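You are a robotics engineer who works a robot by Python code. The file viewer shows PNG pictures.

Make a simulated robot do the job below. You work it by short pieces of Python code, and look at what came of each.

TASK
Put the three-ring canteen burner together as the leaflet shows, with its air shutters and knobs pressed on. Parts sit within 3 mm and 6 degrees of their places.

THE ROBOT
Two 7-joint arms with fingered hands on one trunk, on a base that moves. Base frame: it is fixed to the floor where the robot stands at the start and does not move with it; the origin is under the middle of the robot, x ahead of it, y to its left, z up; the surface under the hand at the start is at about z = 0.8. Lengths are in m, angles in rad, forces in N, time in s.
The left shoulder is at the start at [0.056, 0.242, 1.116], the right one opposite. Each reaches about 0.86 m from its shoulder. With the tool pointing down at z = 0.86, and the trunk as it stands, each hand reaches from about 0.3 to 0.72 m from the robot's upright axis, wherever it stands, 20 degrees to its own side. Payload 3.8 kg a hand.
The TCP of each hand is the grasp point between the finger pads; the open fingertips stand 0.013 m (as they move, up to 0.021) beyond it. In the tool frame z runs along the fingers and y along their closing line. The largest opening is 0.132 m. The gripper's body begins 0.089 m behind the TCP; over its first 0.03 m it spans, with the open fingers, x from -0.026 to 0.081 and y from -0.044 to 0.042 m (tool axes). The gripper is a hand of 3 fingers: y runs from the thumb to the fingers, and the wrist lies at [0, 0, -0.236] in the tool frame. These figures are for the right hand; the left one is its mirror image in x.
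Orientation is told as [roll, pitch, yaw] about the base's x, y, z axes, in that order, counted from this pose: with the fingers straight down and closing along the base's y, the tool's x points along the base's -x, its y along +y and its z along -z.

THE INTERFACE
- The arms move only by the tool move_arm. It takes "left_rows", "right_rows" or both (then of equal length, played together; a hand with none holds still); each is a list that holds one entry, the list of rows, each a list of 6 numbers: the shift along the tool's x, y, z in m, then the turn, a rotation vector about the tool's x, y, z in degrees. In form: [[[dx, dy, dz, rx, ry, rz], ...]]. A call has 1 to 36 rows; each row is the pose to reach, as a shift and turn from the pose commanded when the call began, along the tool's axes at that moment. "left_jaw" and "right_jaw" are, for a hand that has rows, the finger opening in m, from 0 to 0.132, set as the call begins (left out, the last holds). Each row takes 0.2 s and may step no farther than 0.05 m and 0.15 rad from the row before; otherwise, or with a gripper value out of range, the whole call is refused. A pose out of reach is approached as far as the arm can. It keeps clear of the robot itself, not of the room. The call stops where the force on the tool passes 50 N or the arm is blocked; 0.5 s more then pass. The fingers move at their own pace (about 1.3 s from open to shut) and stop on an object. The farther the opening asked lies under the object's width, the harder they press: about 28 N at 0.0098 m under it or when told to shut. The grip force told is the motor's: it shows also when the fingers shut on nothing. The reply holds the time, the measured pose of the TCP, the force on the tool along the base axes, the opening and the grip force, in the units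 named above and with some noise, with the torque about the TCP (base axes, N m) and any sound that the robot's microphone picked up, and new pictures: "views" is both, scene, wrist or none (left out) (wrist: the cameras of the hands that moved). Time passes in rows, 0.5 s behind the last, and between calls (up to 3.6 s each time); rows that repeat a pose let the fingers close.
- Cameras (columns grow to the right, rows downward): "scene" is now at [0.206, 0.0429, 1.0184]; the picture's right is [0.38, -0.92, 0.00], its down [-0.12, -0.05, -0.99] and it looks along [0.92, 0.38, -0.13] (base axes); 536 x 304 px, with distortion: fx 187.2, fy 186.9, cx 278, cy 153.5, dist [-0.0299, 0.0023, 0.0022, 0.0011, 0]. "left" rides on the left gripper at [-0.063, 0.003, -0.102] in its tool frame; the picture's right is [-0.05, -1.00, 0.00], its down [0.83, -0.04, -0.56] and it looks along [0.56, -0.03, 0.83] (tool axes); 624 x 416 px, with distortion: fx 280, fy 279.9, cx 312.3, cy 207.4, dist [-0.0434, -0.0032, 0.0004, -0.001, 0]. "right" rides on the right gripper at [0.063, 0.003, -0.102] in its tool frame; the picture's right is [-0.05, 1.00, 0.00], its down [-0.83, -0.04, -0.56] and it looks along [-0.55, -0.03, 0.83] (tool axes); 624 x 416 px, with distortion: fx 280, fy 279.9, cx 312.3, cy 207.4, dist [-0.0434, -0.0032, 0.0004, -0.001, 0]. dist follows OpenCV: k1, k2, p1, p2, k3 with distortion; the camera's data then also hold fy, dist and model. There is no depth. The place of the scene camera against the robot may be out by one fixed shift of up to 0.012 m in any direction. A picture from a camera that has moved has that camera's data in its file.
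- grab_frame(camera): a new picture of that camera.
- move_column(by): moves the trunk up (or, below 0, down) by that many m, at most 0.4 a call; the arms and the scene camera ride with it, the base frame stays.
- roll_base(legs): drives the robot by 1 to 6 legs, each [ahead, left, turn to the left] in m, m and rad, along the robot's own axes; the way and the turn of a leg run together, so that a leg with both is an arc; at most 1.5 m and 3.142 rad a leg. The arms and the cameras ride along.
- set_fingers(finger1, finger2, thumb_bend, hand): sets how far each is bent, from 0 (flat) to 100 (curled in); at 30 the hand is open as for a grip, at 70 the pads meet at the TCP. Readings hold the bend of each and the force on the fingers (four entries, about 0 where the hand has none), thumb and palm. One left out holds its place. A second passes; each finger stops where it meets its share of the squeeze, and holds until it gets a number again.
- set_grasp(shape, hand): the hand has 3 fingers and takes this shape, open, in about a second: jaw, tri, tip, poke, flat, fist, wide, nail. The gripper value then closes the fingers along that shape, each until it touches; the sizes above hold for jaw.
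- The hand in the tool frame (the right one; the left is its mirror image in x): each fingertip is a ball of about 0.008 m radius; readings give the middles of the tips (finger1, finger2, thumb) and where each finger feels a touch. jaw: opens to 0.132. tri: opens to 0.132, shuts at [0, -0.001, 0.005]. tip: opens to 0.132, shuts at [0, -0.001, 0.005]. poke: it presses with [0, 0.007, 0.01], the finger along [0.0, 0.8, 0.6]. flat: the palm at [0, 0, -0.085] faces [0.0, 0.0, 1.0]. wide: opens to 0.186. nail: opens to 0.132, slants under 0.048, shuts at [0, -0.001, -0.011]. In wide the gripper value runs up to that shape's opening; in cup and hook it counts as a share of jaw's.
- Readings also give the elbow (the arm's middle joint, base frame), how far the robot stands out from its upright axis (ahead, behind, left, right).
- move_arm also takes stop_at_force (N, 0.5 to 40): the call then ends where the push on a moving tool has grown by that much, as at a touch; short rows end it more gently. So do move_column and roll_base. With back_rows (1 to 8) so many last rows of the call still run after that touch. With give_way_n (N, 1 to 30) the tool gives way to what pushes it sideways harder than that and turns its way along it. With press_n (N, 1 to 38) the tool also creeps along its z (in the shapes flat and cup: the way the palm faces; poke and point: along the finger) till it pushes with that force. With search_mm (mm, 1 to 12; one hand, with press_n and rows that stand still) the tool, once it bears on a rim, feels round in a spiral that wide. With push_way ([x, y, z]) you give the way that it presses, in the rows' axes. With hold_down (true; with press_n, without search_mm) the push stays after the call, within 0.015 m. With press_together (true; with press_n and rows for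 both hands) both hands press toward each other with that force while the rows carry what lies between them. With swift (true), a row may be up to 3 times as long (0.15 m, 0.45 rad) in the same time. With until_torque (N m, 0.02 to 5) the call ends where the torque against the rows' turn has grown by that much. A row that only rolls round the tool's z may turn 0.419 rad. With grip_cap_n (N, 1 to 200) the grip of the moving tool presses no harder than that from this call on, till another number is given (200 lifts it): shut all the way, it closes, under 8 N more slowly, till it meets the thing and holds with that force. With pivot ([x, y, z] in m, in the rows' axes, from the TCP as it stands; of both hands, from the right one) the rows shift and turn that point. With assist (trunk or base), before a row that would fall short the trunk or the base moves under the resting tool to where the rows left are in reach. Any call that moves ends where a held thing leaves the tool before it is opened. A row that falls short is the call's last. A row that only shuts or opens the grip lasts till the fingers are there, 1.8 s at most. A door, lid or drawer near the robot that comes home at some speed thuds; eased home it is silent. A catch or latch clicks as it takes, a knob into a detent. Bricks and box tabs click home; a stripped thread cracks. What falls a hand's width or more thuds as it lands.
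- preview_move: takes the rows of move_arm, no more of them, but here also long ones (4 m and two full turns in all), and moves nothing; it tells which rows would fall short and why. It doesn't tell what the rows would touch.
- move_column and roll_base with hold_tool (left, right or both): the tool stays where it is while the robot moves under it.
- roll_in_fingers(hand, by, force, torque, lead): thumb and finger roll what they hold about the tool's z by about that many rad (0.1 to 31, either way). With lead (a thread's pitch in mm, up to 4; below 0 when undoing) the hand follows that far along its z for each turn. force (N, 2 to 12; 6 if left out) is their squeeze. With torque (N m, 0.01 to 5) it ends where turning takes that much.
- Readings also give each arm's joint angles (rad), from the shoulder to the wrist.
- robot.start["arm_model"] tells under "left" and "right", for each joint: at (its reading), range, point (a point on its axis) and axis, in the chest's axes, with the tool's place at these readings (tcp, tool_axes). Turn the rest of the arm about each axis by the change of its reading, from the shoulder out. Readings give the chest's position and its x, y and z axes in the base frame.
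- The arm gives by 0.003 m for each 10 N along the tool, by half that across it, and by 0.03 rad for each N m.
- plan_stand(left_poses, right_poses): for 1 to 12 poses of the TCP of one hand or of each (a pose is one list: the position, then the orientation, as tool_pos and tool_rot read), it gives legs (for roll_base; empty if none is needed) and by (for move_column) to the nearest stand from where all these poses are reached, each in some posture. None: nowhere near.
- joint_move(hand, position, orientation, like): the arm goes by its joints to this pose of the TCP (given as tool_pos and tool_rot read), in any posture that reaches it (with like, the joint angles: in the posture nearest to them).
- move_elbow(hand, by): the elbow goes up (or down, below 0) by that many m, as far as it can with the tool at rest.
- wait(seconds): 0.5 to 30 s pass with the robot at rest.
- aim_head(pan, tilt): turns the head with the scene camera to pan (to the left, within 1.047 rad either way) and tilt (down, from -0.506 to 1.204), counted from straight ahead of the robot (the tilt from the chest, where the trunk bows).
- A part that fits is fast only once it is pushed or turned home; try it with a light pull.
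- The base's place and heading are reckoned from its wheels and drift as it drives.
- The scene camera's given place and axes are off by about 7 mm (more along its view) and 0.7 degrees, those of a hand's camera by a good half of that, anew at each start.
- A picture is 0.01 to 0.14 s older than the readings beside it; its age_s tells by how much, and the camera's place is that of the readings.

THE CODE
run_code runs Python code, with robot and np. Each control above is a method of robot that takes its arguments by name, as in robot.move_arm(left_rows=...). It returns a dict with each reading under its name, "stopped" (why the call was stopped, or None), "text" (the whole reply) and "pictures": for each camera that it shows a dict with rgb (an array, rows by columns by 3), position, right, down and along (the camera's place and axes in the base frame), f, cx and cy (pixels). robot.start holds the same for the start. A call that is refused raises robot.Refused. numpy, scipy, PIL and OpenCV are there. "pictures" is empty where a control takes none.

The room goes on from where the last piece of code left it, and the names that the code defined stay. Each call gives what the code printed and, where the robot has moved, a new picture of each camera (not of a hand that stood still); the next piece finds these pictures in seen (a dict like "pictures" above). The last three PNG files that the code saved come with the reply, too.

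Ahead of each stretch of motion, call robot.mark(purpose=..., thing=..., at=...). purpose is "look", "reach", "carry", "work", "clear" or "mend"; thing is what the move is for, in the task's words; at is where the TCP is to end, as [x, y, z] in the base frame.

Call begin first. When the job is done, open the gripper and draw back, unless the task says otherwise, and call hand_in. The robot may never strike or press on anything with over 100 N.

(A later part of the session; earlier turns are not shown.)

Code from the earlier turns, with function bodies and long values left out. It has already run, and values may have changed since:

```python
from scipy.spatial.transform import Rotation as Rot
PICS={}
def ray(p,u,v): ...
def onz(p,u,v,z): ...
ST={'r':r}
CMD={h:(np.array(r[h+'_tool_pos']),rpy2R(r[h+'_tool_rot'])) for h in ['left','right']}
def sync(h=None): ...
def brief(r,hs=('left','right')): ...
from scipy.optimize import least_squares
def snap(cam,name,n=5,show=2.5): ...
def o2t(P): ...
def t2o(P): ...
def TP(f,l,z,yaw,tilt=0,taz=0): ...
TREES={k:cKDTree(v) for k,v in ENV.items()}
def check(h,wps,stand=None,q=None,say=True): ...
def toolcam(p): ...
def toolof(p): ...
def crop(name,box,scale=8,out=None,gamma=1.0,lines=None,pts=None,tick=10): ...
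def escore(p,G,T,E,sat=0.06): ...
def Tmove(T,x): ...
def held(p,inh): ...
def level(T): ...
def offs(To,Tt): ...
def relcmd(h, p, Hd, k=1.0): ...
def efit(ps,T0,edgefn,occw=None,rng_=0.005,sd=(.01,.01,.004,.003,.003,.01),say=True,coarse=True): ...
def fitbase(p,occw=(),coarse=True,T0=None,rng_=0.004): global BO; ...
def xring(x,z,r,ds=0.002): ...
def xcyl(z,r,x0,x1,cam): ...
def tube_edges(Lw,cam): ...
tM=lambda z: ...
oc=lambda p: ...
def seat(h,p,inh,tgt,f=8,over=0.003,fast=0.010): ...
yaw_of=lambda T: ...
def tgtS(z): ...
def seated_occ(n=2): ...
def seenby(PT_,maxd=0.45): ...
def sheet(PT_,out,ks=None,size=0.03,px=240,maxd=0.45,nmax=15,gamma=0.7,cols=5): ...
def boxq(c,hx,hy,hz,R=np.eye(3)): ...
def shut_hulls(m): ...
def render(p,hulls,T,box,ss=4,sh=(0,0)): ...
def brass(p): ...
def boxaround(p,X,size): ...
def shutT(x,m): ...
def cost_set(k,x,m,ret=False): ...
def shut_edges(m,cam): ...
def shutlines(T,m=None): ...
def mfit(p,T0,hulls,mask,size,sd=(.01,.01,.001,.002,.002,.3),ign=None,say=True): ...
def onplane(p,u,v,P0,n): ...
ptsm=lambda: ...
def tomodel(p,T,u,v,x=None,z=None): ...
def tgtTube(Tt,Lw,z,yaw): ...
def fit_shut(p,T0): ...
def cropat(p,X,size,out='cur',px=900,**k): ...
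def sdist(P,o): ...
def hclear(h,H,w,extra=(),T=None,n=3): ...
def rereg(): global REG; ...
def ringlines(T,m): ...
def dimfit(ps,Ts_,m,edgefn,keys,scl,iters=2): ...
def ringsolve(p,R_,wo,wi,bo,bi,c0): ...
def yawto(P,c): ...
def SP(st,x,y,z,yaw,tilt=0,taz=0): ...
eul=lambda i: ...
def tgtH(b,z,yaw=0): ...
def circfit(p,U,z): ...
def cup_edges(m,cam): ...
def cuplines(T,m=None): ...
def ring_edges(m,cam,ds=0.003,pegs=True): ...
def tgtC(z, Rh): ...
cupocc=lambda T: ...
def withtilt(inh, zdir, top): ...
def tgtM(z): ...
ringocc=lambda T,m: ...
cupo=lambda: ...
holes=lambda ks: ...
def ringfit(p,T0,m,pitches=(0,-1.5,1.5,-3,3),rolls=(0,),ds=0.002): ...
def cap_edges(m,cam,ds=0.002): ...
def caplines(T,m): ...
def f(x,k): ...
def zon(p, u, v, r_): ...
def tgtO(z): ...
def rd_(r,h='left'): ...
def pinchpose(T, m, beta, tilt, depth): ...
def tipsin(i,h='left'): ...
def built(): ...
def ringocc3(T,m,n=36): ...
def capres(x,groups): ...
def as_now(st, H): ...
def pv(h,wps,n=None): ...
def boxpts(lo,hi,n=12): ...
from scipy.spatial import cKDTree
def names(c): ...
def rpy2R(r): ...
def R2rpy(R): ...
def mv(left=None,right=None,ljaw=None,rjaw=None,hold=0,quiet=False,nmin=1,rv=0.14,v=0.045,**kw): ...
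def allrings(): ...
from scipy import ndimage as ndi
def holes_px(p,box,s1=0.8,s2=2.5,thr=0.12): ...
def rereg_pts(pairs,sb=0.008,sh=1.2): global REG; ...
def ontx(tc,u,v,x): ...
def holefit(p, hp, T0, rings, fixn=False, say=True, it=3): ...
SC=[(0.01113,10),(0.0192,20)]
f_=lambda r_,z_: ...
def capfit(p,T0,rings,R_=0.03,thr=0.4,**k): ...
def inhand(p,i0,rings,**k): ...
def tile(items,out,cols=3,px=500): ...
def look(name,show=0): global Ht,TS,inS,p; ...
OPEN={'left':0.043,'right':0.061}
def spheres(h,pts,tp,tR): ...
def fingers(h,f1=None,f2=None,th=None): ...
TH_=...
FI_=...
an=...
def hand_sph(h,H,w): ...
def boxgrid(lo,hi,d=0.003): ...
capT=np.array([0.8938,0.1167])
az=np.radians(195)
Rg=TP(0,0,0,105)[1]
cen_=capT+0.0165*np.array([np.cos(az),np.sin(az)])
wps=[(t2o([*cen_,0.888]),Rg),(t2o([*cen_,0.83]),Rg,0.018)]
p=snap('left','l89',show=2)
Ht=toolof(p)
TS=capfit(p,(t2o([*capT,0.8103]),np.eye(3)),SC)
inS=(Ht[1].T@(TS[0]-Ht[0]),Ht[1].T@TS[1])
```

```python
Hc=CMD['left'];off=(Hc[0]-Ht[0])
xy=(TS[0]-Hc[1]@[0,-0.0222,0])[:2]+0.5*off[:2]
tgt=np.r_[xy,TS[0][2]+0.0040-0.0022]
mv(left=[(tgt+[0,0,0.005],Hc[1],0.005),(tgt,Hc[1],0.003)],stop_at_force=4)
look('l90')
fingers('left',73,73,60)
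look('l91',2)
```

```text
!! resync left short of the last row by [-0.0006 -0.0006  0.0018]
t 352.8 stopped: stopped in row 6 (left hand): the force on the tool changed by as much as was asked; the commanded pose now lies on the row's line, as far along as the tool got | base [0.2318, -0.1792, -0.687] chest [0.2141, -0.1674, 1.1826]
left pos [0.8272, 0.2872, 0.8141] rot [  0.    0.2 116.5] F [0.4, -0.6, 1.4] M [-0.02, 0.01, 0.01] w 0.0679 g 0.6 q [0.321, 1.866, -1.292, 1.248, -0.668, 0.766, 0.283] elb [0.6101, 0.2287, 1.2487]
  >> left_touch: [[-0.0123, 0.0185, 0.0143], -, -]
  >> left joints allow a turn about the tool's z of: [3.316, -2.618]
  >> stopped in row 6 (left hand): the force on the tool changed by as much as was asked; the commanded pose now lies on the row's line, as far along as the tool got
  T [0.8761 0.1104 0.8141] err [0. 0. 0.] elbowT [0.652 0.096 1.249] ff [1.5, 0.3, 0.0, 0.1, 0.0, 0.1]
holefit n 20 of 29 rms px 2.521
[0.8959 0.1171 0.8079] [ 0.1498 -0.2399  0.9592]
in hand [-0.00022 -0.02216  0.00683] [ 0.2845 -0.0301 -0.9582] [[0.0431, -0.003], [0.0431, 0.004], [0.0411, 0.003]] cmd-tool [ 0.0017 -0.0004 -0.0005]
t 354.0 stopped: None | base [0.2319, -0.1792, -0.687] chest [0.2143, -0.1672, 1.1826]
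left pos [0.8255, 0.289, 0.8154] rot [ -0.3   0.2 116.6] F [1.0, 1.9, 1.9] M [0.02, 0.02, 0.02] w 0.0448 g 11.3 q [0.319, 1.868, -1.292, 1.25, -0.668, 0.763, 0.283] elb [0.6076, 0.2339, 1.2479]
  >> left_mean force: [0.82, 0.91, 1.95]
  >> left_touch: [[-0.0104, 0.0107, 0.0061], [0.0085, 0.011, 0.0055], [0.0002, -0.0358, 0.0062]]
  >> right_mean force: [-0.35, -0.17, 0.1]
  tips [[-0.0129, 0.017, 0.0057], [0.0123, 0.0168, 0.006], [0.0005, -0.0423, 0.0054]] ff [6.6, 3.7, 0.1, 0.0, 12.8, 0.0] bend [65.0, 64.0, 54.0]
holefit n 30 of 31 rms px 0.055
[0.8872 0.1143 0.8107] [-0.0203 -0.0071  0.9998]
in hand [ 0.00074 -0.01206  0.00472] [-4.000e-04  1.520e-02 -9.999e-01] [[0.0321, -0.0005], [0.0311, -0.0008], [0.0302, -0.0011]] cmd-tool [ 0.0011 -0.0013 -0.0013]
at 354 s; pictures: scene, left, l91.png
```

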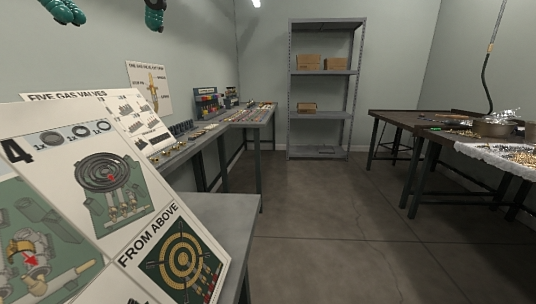

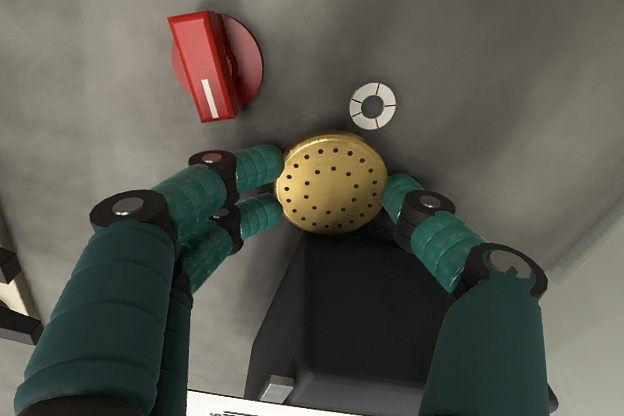

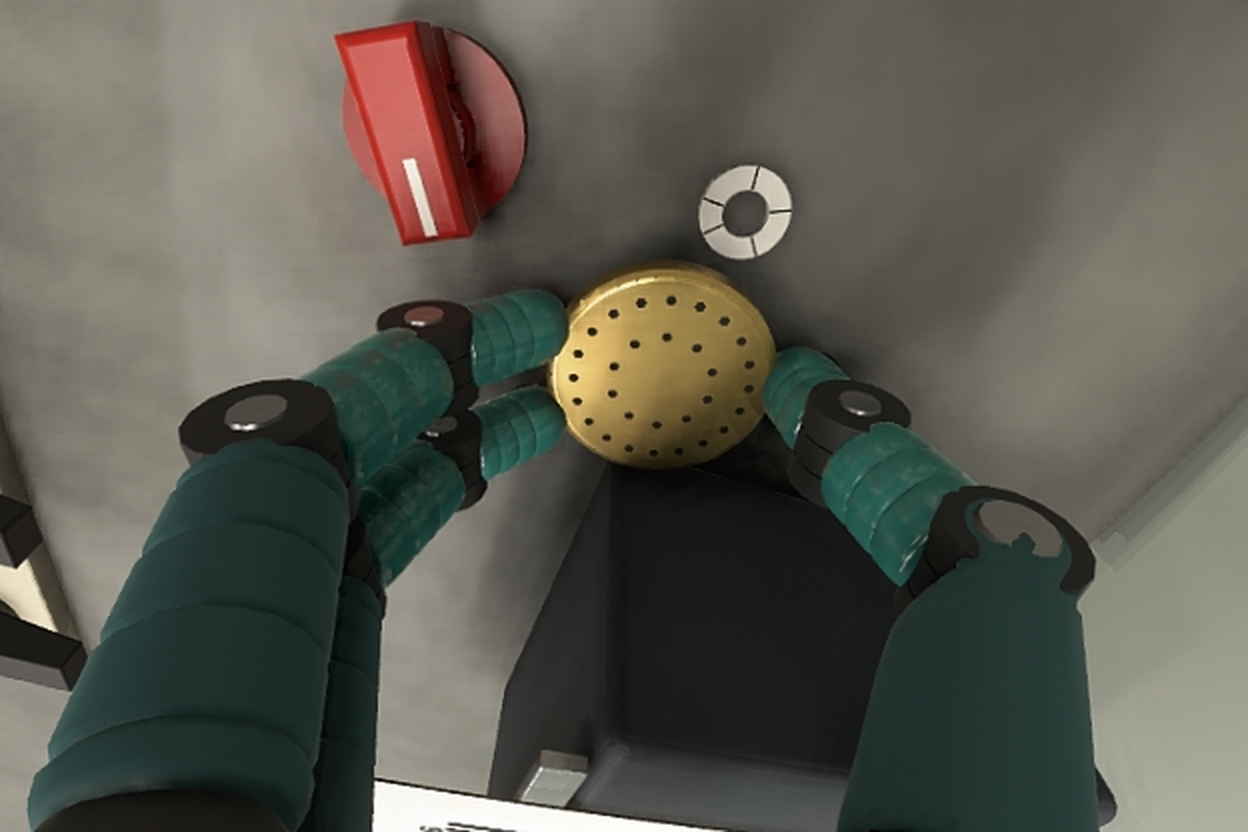

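```python
Hc=CMD['left']
mv(left=[(Hc[0]+[0,0,-0.0035],Hc[1],0.0015)],grip_cap_n=3.5,hold=1)
print(ST['r']['left_fingertips'],ST['r']['left_bend'])
look('l92')
```

```text
t 354.9 stopped: None | base [0.2318, -0.1792, -0.687] chest [0.2122, -0.1674, 1.1835]
left pos [0.8266, 0.289, 0.8154] rot [ -0.7   0.2 116.6] F [-0.4, 1.9, 7.5] M [0.08, -0.08, 0.03] w 0.0457 g 8.7 q [0.319, 1.866, -1.292, 1.251, -0.67, 0.757, 0.284] elb [0.6076, 0.2339, 1.2479]
  >> left_touch: [[-0.009, 0.0116, 0.0088], [0.0085, 0.012, 0.0087], [0.0002, -0.0408, 0.009]]
  >> left joints allow a turn about the tool's z of: [3.316, -2.618]
  T [0.8759 0.1123 0.8154] err [-0.0006  0.0018  0.0048] elbowT [0.65  0.102 1.248] ff [4.3, 3.1, 0.0, 0.1, 10.9, 0.0]
[[-0.0125, 0.0167, 0.0048], [0.0124, 0.0169, 0.0042], [0.0004, -0.0425, 0.0053]] [65.0, 65.0, 53.0]
holefit n 30 of 31 rms px 0.048
[0.8881 0.114  0.8103] [-0.0148 -0.0045  0.9999]
in hand [ 0.00068 -0.01266  0.00427] [ 2.0e-04  6.4e-03 -1.0e+00] [[0.0322, -0.0003], [0.0318, 0.0003], [0.0298, -0.0012]] cmd-tool [ 0.0007 -0.0008 -0.0038]
at 355 s; pictures: scene
```

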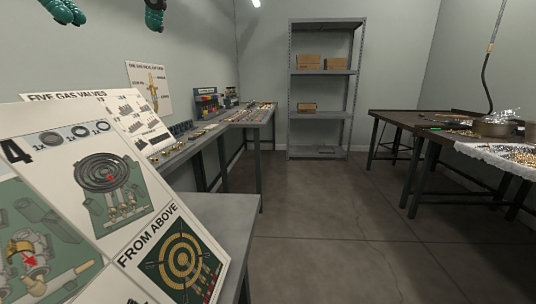

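```python
Hc=CMD['left'];Rn=Hc[1]@Rot.from_euler('x',1.5,degrees=True).as_matrix();pv_=np.array([0,-0.03,0.012])
mv(left=[(Hc[0]+Hc[1]@pv_-Rn@pv_+[0,0,-0.0028],Rn,0.002)],hold=1)
print(ST['r']['left_fingertips'],ST['r']['left_bend'])
look('l93')
def tops(i,h='left'):
    n=i[1][:,2];return [round(float(i[0][2]-(n[0]*(t[0]-i[0][0])+n[1]*(t[1]-i[0][1]))/n[2]),5) for t in ST['r'][h+'_fingertips']]
print(tops(inS))
```

```text
t 355.9 stopped: None | base [0.2318, -0.1792, -0.687] chest [0.2117, -0.1675, 1.1835]
left pos [0.8252, 0.2894, 0.8141] rot [ -1.7   0.  116.6] F [-1.7, 2.3, 12.3] M [-0.07, 0.2, -0.01] w 0.0464 g 10.3 q [0.316, 1.878, -1.293, 1.283, -0.695, 0.721, 0.311] elb [0.6037, 0.2305, 1.2519]
  >> left_touch: [[-0.0103, 0.0134, 0.0109], [0.0106, 0.0141, 0.0119], [0.0009, -0.0363, 0.0063]]
  >> left joints allow a turn about the tool's z of: [3.316, -2.618]
  T [0.8746 0.113  0.8141] err [-0.0017  0.0023  0.0071] elbowT [0.646 0.099 1.252] ff [8.2, 6.7, 0.1, 0.0, 5.3, 0.0]
[[-0.0125, 0.0167, 0.0048], [0.0122, 0.0161, 0.0045], [0.001, -0.0443, 0.0053]] [65.0, 65.0, 53.0]
holefit n 30 of 31 rms px 0.056
[0.8869 0.1146 0.8109] [-0.0138 -0.0037  0.9999]
in hand [ 0.00057 -0.01353  0.00409] [-0.0053 -0.0152 -0.9999] [[0.0329, -0.0011], [0.0318, -0.0009], [0.0308, -0.0007]] cmd-tool [ 0.0025 -0.0008 -0.0076]
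[0.0037, 0.00358, 0.00455]
at 356 s; pictures: scene
```

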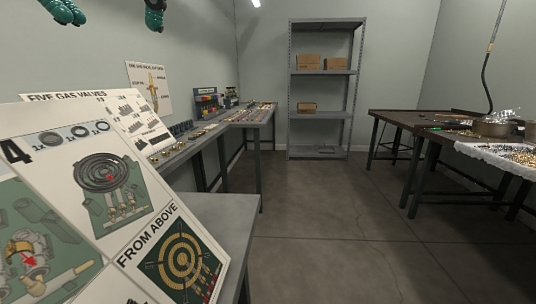

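```python
Hc=CMD['left']
r=robot.move_arm(left_rows=[[[0.]*6]*2],grip_cap_n=18);ST['r']=r;brief(r,['left']);print(r['left_finger forces'],r['left_fingertips'],r['left_bend'])
if r['left_finger forces'][4]<11: fingers('left',None,None,62)
look('l94');print(tops(inS))
```

```text
t 356.4 stopped: None | base [0.2318, -0.1792, -0.687] chest [0.2118, -0.1675, 1.1835]
left pos [0.825, 0.2894, 0.814] rot [ -1.7   0.  116.6] F [-2.2, 2.2, 10.7] M [-0.05, 0.14, 0.04] w 0.0466 g 9.1 q [0.316, 1.876, -1.293, 1.283, -0.695, 0.723, 0.311] elb [0.6037, 0.2305, 1.2519]
  >> left_mean force: [-1.96, 1.7, 11.67]
  >> left_touch: [[-0.0098, 0.0123, 0.011], [0.0124, 0.0138, 0.0125], [-0.0002, -0.0376, 0.0072]]
  >> right_mean force: [0.13, -0.24, -0.15]
  >> left joints allow a turn about the tool's z of: [3.316, -2.618]
[7.2, 6.4, 0.1, 0.0, 4.4, 0.0] [[-0.0125, 0.0167, 0.0048], [0.0122, 0.0161, 0.0045], [0.0001, -0.0455, 0.0059]] [66.0, 65.0, 53.0]
t 357.3 stopped: None | base [0.2319, -0.1792, -0.687] chest [0.2122, -0.1673, 1.1835]
left pos [0.8283, 0.2889, 0.8147] rot [-1.900e+00  1.000e-01  1.165e+02] F [2.2, 3.8, 11.4] M [-0.11, 0.17, 0.02] w 0.0451 g 17.8 q [0.318, 1.876, -1.293, 1.276, -0.691, 0.723, 0.307] elb [0.6037, 0.2305, 1.2519]
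  >> left_mean force: [0.54, 3.6, 11.5]
  >> left_touch: [[-0.0102, 0.0137, 0.0076], [0.011, 0.0154, 0.0109], [-0.0008, -0.0342, 0.0065]]
  >> right_mean force: [0.16, 0.12, -0.04]
  tips [[-0.0116, 0.0189, 0.0052], [0.012, 0.0181, 0.0045], [0.0, -0.04, 0.0052]] ff [8.8, 12.3, 0.1, 0.0, 12.9, 0.0] bend [64.0, 64.0, 54.0]
holefit n 30 of 31 rms px 0.059
[0.8863 0.1142 0.8116] [-0.0342 -0.0246  0.9991]
in hand [ 0.00043 -0.01039  0.00407] [ 0.0064  0.0096 -0.9999] [[0.0317, -0.0009], [0.0308, -0.0001], [0.0296, -0.0014]] cmd-tool [ 0.0002 -0.0016 -0.0083]
[0.00428, 0.00442, 0.00379]
at 357 s; pictures: scene
```

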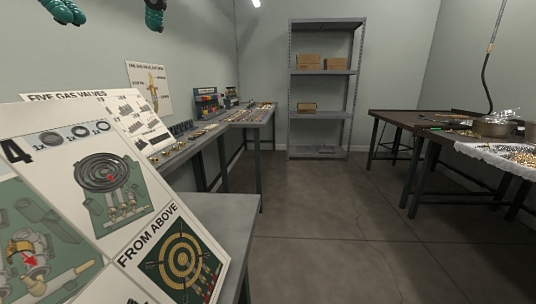

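```python
Hc=CMD['left'];Rn=Hc[1]@Rot.from_euler('x',-1.3,degrees=True).as_matrix();pv_=np.array([0,-0.01,0.012])
mv(left=[(Hc[0]+Hc[1]@pv_-Rn@pv_+[0,0,-0.0032],Rn,0.002)],hold=1)
print(ST['r']['left_fingertips'],ST['r']['left_bend'])
look('l95');print(tops(inS))
```

```text
t 358.0 stopped: None | base [0.2318, -0.1792, -0.687] chest [0.2118, -0.1676, 1.1835]
left pos [0.8286, 0.289, 0.8144] rot [ -0.7  -0.2 116.5] F [1.0, 4.7, 15.9] M [-0.04, -0.06, 0.15] w 0.0447 g 18.9 q [0.323, 1.861, -1.288, 1.243, -0.691, 0.763, 0.298] elb [0.6107, 0.23, 1.2503]
  >> left_touch: [[-0.0102, 0.0139, 0.0083], [0.0115, 0.0153, 0.0117], [0.0002, -0.0366, 0.0074]]
  >> left joints allow a turn about the tool's z of: [3.316, -2.618]
  T [0.8779 0.1119 0.8144] err [0.0014 0.0018 0.0104] elbowT [0.653 0.097 1.25 ] ff [7.5, 12.7, 0.0, 0.0, 17.0, 0.0]
[[-0.0114, 0.0191, 0.0057], [0.012, 0.0181, 0.0045], [0.0, -0.04, 0.0052]] [64.0, 64.0, 54.0]
holefit n 30 of 31 rms px 0.049
[0.8866 0.1136 0.8118] [-0.023  -0.0095  0.9997]
in hand [ 0.00041 -0.01025  0.00388] [-0.0046  0.0114 -0.9999] [[0.0317, -0.0014], [0.0306, -0.0003], [0.0297, -0.0017]] cmd-tool [-0.0002 -0.001  -0.0115]
[0.00427, 0.00415, 0.00354]
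at 358 s; pictures: scene
```

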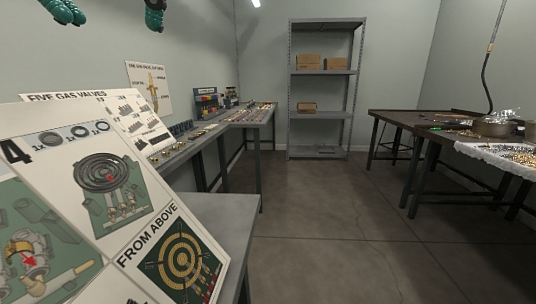

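```python
Hc=CMD['left']
mv(left=[(Hc[0]+[0,0,0.0115],Hc[1],0.008),(Hc[0]+[0,0,0.019],Hc[1],0.004)],hold=1)
print(ST['r']['left_fingertips'],ST['r']['left_bend'])
look('l96',2);print(tops(inS))
```

```text
t 359.5 stopped: None | base [0.2318, -0.1792, -0.687] chest [0.2127, -0.1672, 1.1835]
left pos [0.8258, 0.2872, 0.8251] rot [ -0.4   0.2 116.5] F [0.5, 1.3, 4.0] M [0.03, 0.04, 0.01] w 0.033 g 3.3 q [0.319, 1.89, -1.285, 1.267, -0.672, 0.775, 0.29] elb [0.6049, 0.2306, 1.2551]
  >> left_touch: [[-0.0166, 0.0132, 0.014], [0.0074, 0.0167, 0.0147], [0.0001, -0.0237, 0.0076]]
  >> left joints allow a turn about the tool's z of: [3.316, -2.618]
  T [0.8748 0.1107 0.8251] err [-0.0014  0.      0.0021] elbowT [0.647 0.099 1.255] ff [1.5, 2.0, 0.0, 0.1, 3.1, 0.0]
[[-0.0118, 0.0148, 0.0048], [0.0123, 0.0167, 0.0058], [-0.0007, -0.0306, 0.0044]] [66.0, 64.0, 58.0]
holefit n 16 of 18 rms px 2.229
[0.876  0.1104 0.8111] [-0.0863  0.044   0.9953]
in hand [ 0.0007  -0.00254  0.01427] [-0.0765  0.0522 -0.9957] [[0.0205, 0.0113], [0.0224, 0.0085], [0.0286, 0.0085]] cmd-tool [ 0.0027  0.0005 -0.0023]
[0.01614, 0.01439, 0.0129]
at 359 s; pictures: scene, left, l96.png
```

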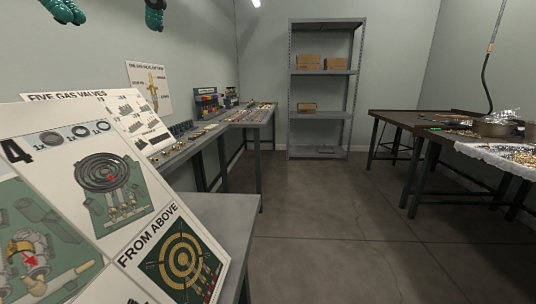

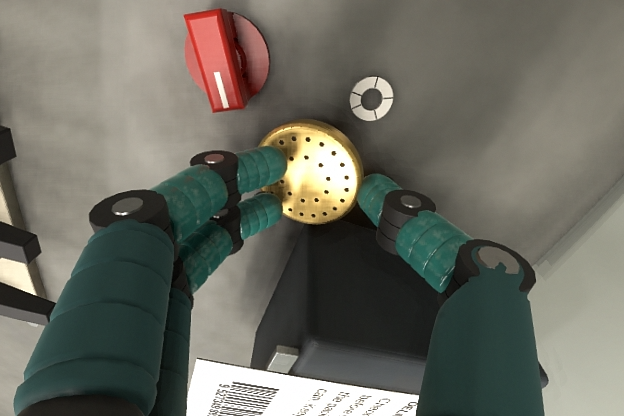

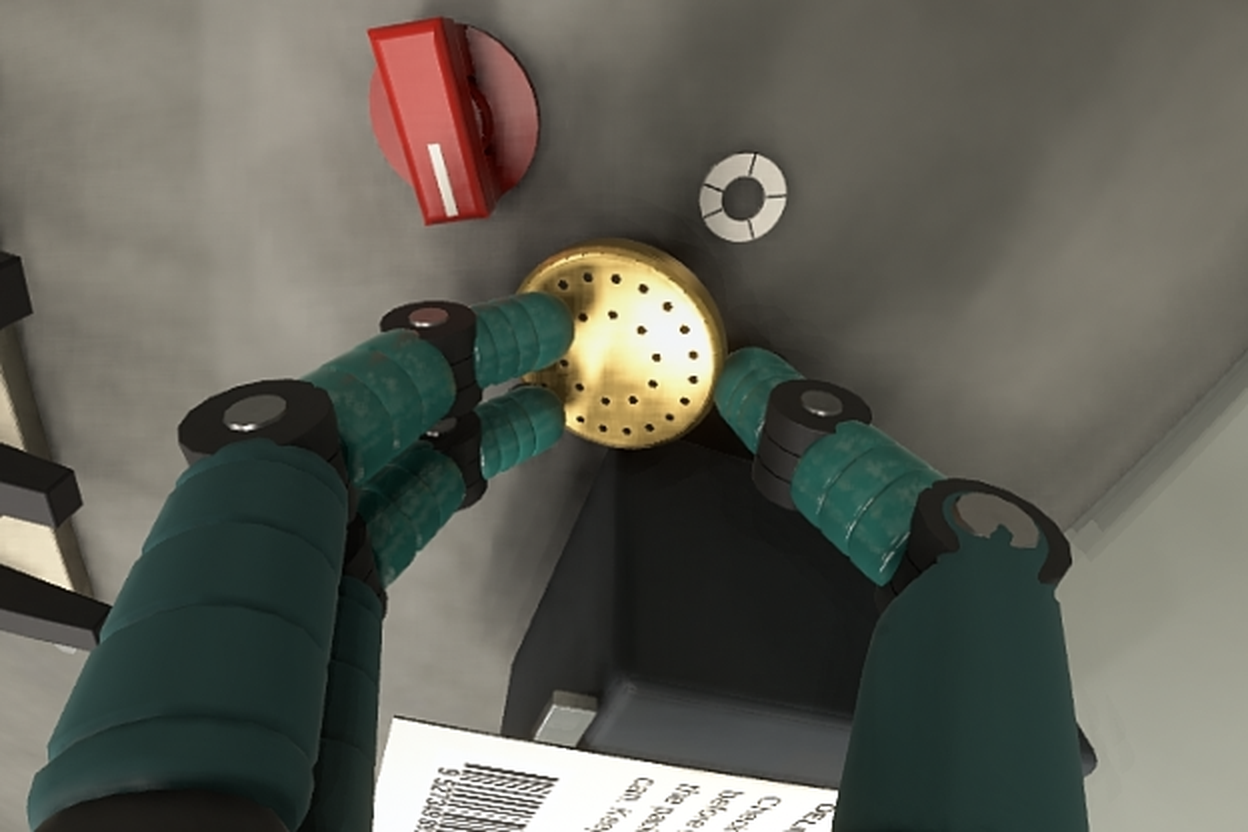

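```python
crop(p,(240,105,385,240),7,'a')
hp=holes_px(p,(262,120,362,222),thr=0.35);print(len(hp))
best=None
for tl in (0,5,10,15,20):
    for dz_ in (0.008,0.011,0.014):
        for dy in (-0.004,-0.001,0.002):
            i0=(np.array([0.0005,dy,dz_]),Rot.from_euler('x',180+tl,degrees=True).as_matrix())
            try:
                T_=holefit(p,hp,(Ht[0]+Ht[1]@i0[0],Ht[1]@i0[1]),SC,say=False)
            except Exception as e: continue
            D=np.array([ray(p,*h) for h in hp]);P=p['position']+D*(((T_[0]-p['position'])@T_[1][:,2])/(D@T_[1][:,2]))[:,None];r_=np.linalg.norm(P-T_[0],axis=1)
            e=np.minimum(np.abs(r_[:,None]-[0.01113,0.0192]).min(1),0.0005).mean()
            if best is None or e<best[0]: best=(e,T_)
T_=best[1];print(best[0],o2t(T_[0]),T_[1][:,2],np.degrees(np.arccos(T_[1][2,2])))
i_=(Ht[1].T@(T_[0]-Ht[0]),Ht[1].T@T_[1]);print(i_[0],i_[1][:,2],tipsin(i_))
```

```text
19
0.0001177843369659777 [0.87330146 0.1119745  0.81547989] [-0.24799956 -0.15934417  0.95556562] 17.144253916177124
[-0.00152305 -0.00031839  0.00985141] [ 0.03276442  0.28811761 -0.95703434] [[0.0168, 0.0089], [0.0203, 0.0092], [0.0306, -0.0035]]
at 359 s; pictures: a.png
```

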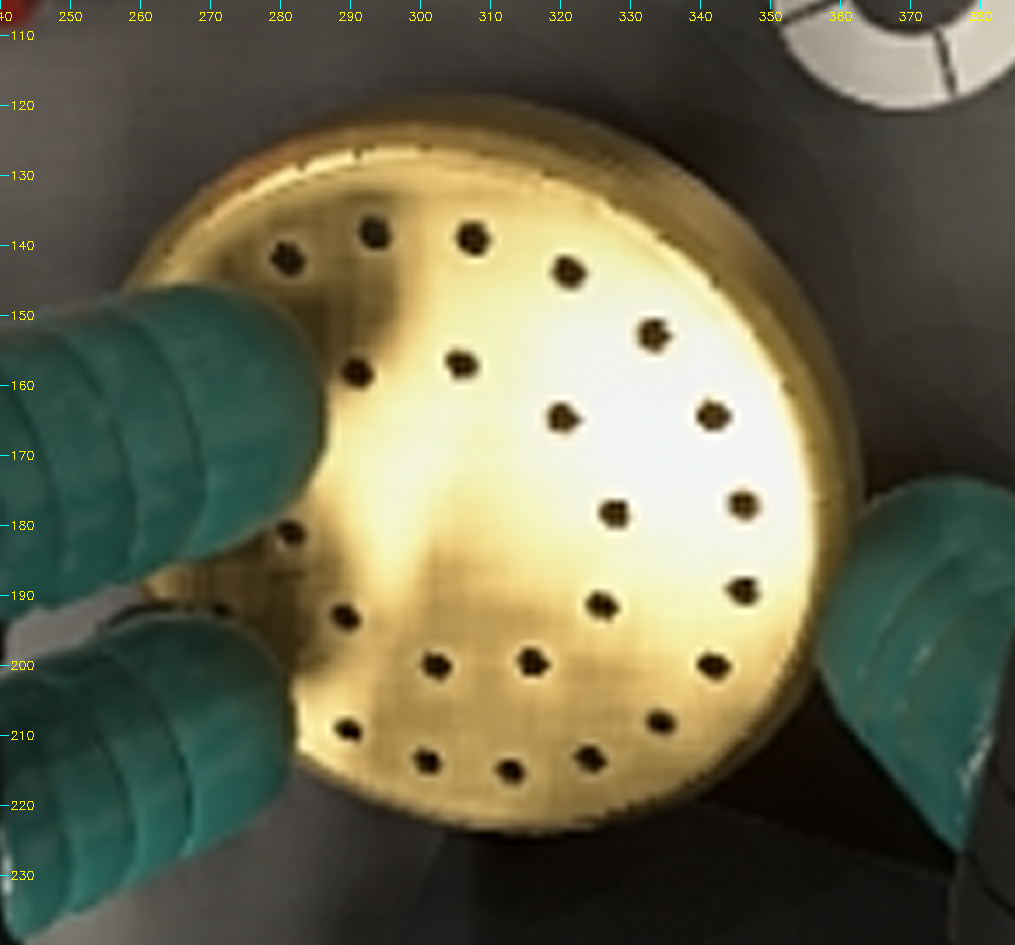

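```python
sync();Hc=CMD['left'];Rg=TP(0,0,0,105)[1]
mv(left=[(Hc[0]+[0,0,0.007],Hc[1],0.004),(t2o([0.88,0.118,0.875]),Rg,0.025)],ljaw=0.040)
r=robot.set_grasp(shape='nail',hand='left');ST['r']=r;brief(r,['left']);print(r['left_fingertips'],r['left_bend'])
p=snap('left','l97',show=2)
```

```text
t 361.1 stopped: None | base [0.2319, -0.1792, -0.687] chest [0.214, -0.1668, 1.1832]
left pos [0.8306, 0.2949, 0.8739] rot [  0.3   0.  116.5] F [-0.4, 0.0, -0.1] M [-0.03, -0.02, -0.02] w 0.0402 g 0.0 q [0.328, 1.976, -1.264, 1.26, -0.628, 0.874, 0.25] elb [0.5962, 0.2267, 1.2829]
  >> left joints allow a turn about the tool's z of: [3.142, -2.618]
  T [0.881  0.1173 0.8739] err [ 0.0011 -0.0005 -0.0011] elbowT [0.638 0.097 1.283] ff [0.1, 0.1, 0.0, 0.1, 0.1, 0.0]
t 362.0 stopped: None | base [0.2319, -0.1792, -0.687] chest [0.2139, -0.1669, 1.1832]
left pos [0.8301, 0.2939, 0.8726] rot [  0.3   0.  116.5] F [-0.1, -0.1, -0.3] M [0.02, -0.01, -0.01] w 0.1314 g 0.1 q [0.326, 1.977, -1.265, 1.264, -0.628, 0.873, 0.25] elb [0.598, 0.2288, 1.2834]
[[-0.0123, 0.0734, 0.0064], [0.0115, 0.0728, 0.0059], [0.0001, -0.0744, 0.0051]] [31.0, 31.0, 32.0]
at 362 s; pictures: scene, left, l97.png
```

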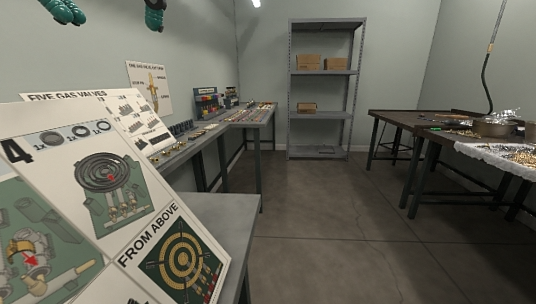

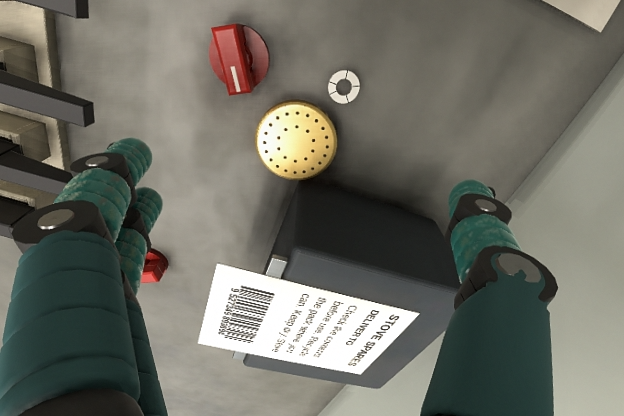

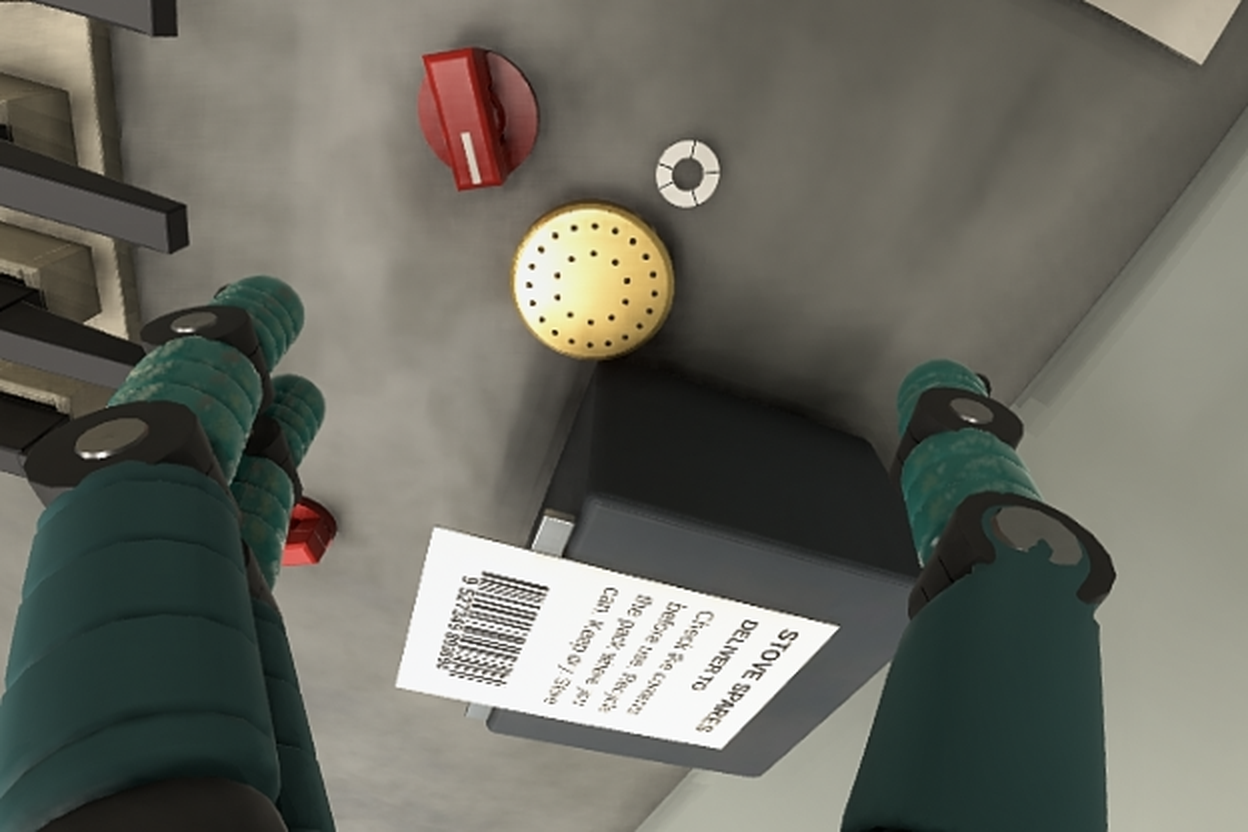

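```python
sync();TS=capfit(p,(onz(p,296.5,141,0.8103),np.eye(3)),SC,thr=0.3);print(o2t(TS[0]).round(4),TS[1][:,2].round(4))
mv(left=[(np.r_[TS[0][:2],0.85],Rg,0.006)],ljaw=0.050)
print(ST['r']['left_fingertips'],ST['r']['left_bend'])
p=snap('left','l98',show=2)
```

```text
holefit n 18 of 18 rms px 0.191
[0.8739 0.1122 0.8094] [0.0025 0.0065 1.    ]
t 363.7 stopped: None | base [0.2319, -0.1792, -0.687] chest [0.214, -0.1669, 1.1832]
left pos [0.8247, 0.2891, 0.8508] rot [-1.00e-01  2.00e-01  1.16e+02] F [-0.3, 0.2, 0.2] M [-0.02, -0.02, 0.0] w 0.0544 g 2.6 q [0.311, 1.955, -1.272, 1.3, -0.641, 0.801, 0.264] elb [0.6015, 0.2296, 1.2744]
  >> left joints allow a turn about the tool's z of: [3.142, -2.618]
  T [0.8741 0.1128 0.8508] err [-0.      0.0006  0.0008] elbowT [0.643 0.099 1.274] ff [0.0, 0.0, 0.0, 0.0, 0.0, 0.0]
[[-0.0121, 0.0336, -0.009], [0.0125, 0.0334, -0.0087], [0.0006, -0.036, -0.0071]] [58.0, 58.0, 42.0]
at 364 s; pictures: scene, left, l98.png
```

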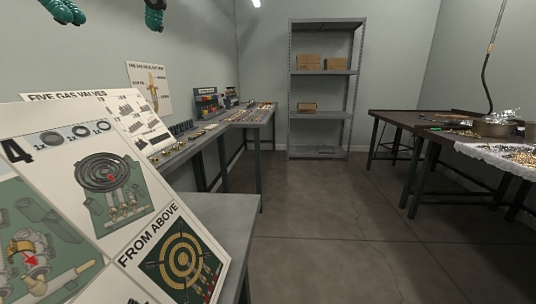

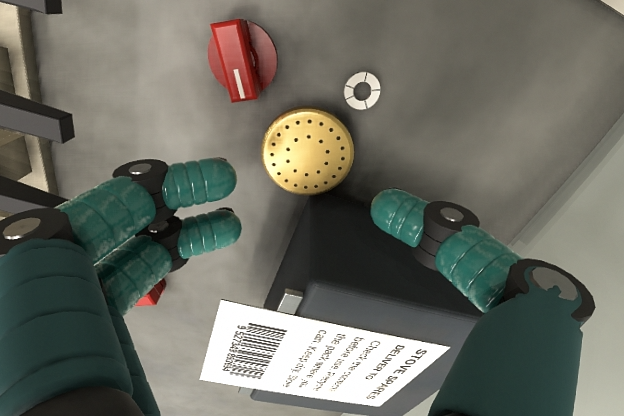

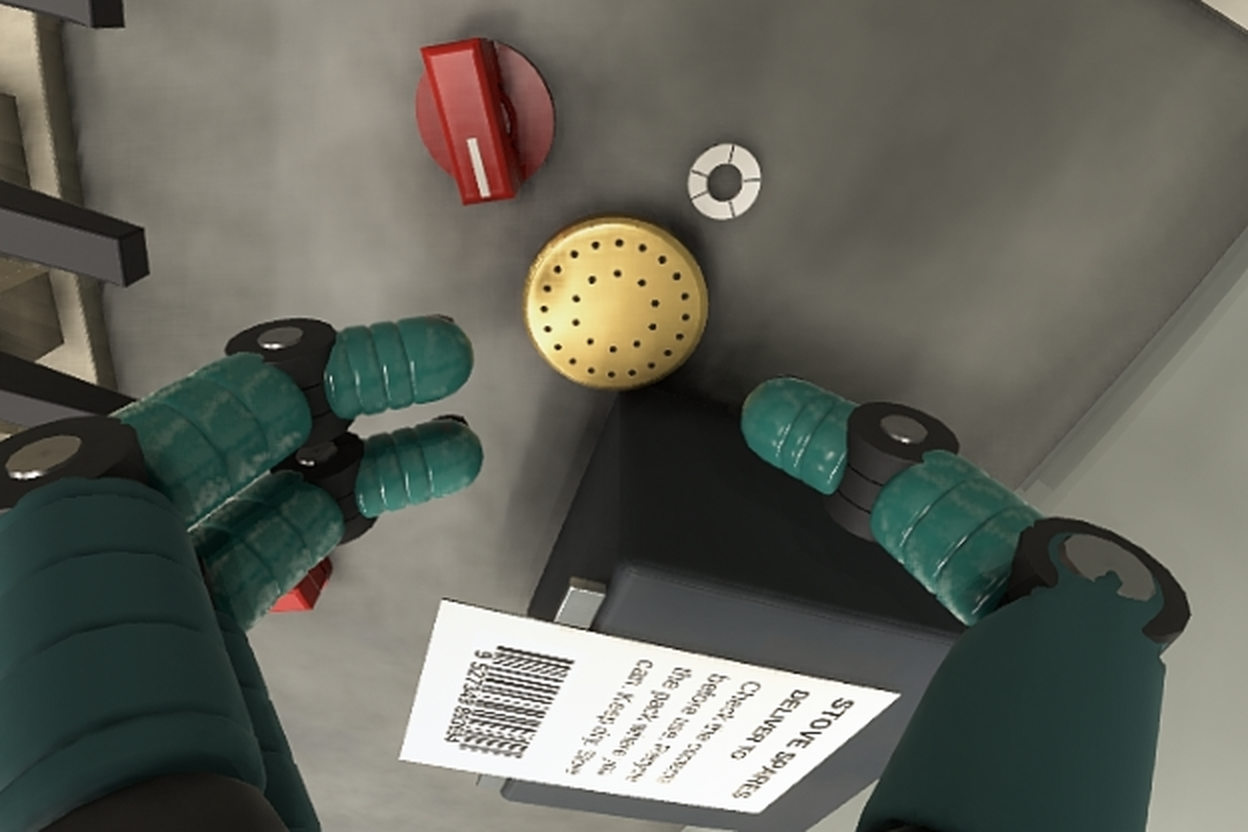

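```python
tc=toolcam(p);tp=np.array(ST['r']['left_fingertips'])
d1=ontx(tc,452,214.5,-0.0098);m1=ontx(tc,554,284,-0.0118);d2=ontx(tc,139.5,168.5,-0.0215);m2=ontx(tc,22,228,-0.0235)
print('thumb',m1,d1,tp[2],an(m1,d1,1),an(d1,tp[2],1));print('finger',m2,d2,tp[0],an(m2,d2,-1),an(d2,tp[0],-1))
crop(p,(150,140,260,260),8,'a',gamma=0.55);crop(p,(355,170,455,260),9,'b',gamma=0.55)
```

```text
thumb [-0.0118     -0.06321996 -0.05608332] [-0.0098     -0.05060221 -0.02457284] [ 0.0006 -0.036  -0.0071] (np.float64(21.8), np.float64(33.9)) (np.float64(39.9), np.float64(22.8))
finger [-0.0235      0.05747097 -0.05711876] [-0.0215      0.04928912 -0.02488933] [-0.0121  0.0336 -0.009 ] (np.float64(14.2), np.float64(33.3)) (np.float64(44.6), np.float64(22.3))
at 364 s; pictures: a.png, b.png
```

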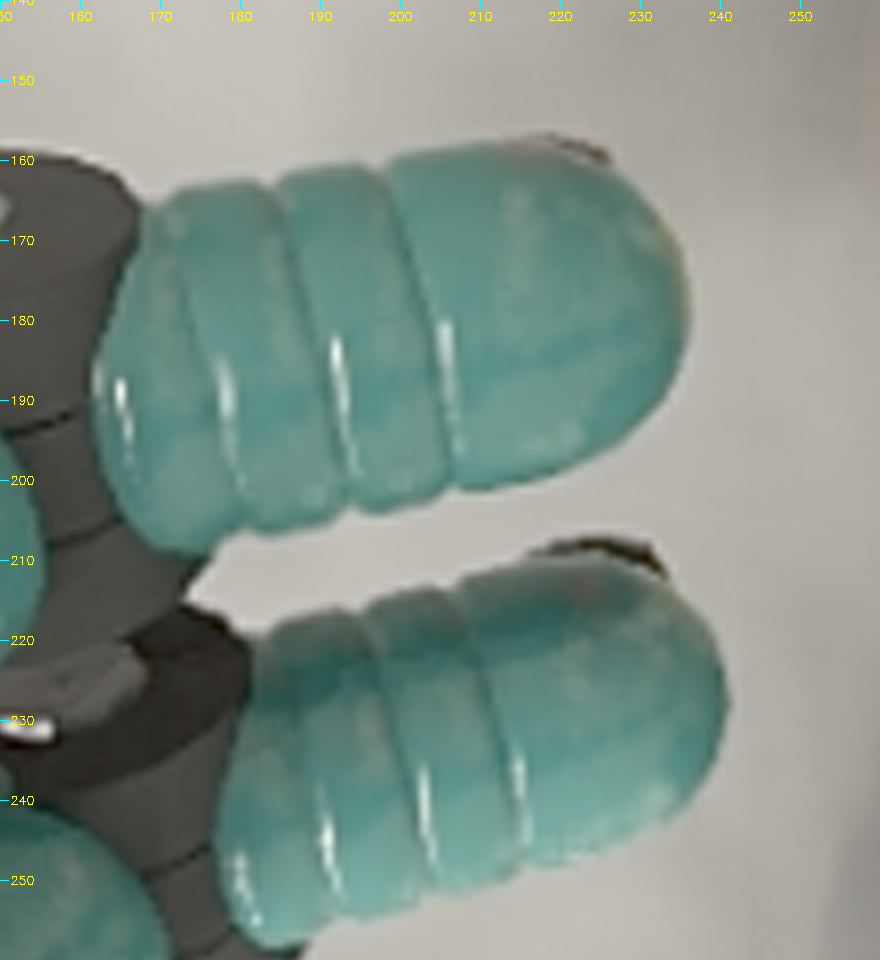

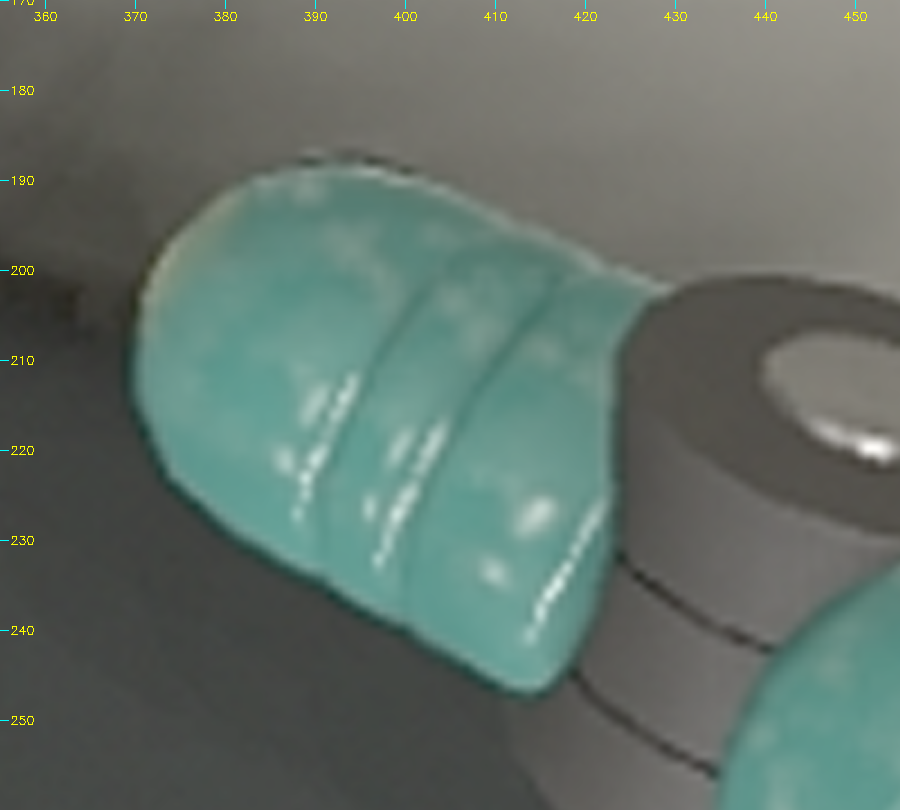

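```python
def edgepts(p,c,r0_,r1_,n=72,ch=None,sign=-1):
    g=p['rgb'].astype(float).mean(2) if ch is None else ch;out=[]
    for a in np.arange(n)*2*np.pi/n:
        rs=np.arange(r0_,r1_,0.1);v=ndi.map_coordinates(g,[c[1]+rs*np.sin(a),c[0]+rs*np.cos(a)],order=3);d=sign*np.gradient(ndi.gaussian_filter1d(v,4));i=d.argmax();out.append((c[0]+rs[i]*np.cos(a),c[1]+rs[i]*np.sin(a)))
    return np.array(out)
for k,wc_,rp,cc_ in [('l75',(310,62),26,(297,183)),('l80',(290,82),23,(308,181)),('l81',(288,80),25,(307,186)),('l89',(365.5,97.5),21,(349,173)),('l97',(343.5,87),16.5,(296.5,141)),('l98',(362,90.5),18.5,(308,152)),('l79',(308,75.5),17.5,(320,150))]:
    pp=PICS[k];T_=capfit(pp,(onz(pp,*cc_,0.8103),np.eye(3)),SC,thr=0.3,fixn=True,say=False);zt=T_[0][2]-0.0103
    U=edgepts(pp,wc_,rp-5,rp+5);res=[]
    for t in (0,0.002):
        P=np.array([onz(pp,*u,zt+t)[:2] for u in U]);s=least_squares(lambda x:np.linalg.norm(P-x[:2],axis=1)-x[2],np.r_[P.mean(0),0.01],loss='soft_l1',f_scale=0.0001);res.append((o2t([*s.x[:2],0])[:2].round(4),round(s.x[2]*1000,3)))
    print(k,'H',round(pp['position'][2]-zt,4),res)
tile([('l75',(270,25,350,105)),('l96',(335,60,415,140)),('l74',(240,20,320,100)),('l89',(170,0,290,120)),('l91',(155,5,275,125)),('l87',(290,30,370,110))],'a')
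```

```text
l75 H 0.1171 [(array([0.8919, 0.1527]), np.float64(9.27)), (array([0.8917, 0.1527]), np.float64(9.112))]
l80 H 0.1234 [(array([0.8923, 0.1515]), np.float64(9.28)), (array([0.8919, 0.1515]), np.float64(9.129))]
l81 H 0.1146 [(array([0.8918, 0.1517]), np.float64(9.295)), (array([0.8914, 0.1518]), np.float64(9.132))]
l89 H 0.1305 [(array([0.8921, 0.152 ]), np.float64(9.272)), (array([0.8916, 0.1523]), np.float64(9.13))]
l97 H 0.1742 [(array([0.891, 0.151]), np.float64(9.251)), (array([0.8907, 0.1513]), np.float64(9.145))]
l98 H 0.1513 [(array([0.893 , 0.1501]), np.float64(9.262)), (array([0.8925, 0.1504]), np.float64(9.14))]
l79 H 0.1691 [(array([0.8924, 0.1518]), np.float64(9.228)), (array([0.892 , 0.1517]), np.float64(9.119))]
at 364 s; pictures: a.png
```

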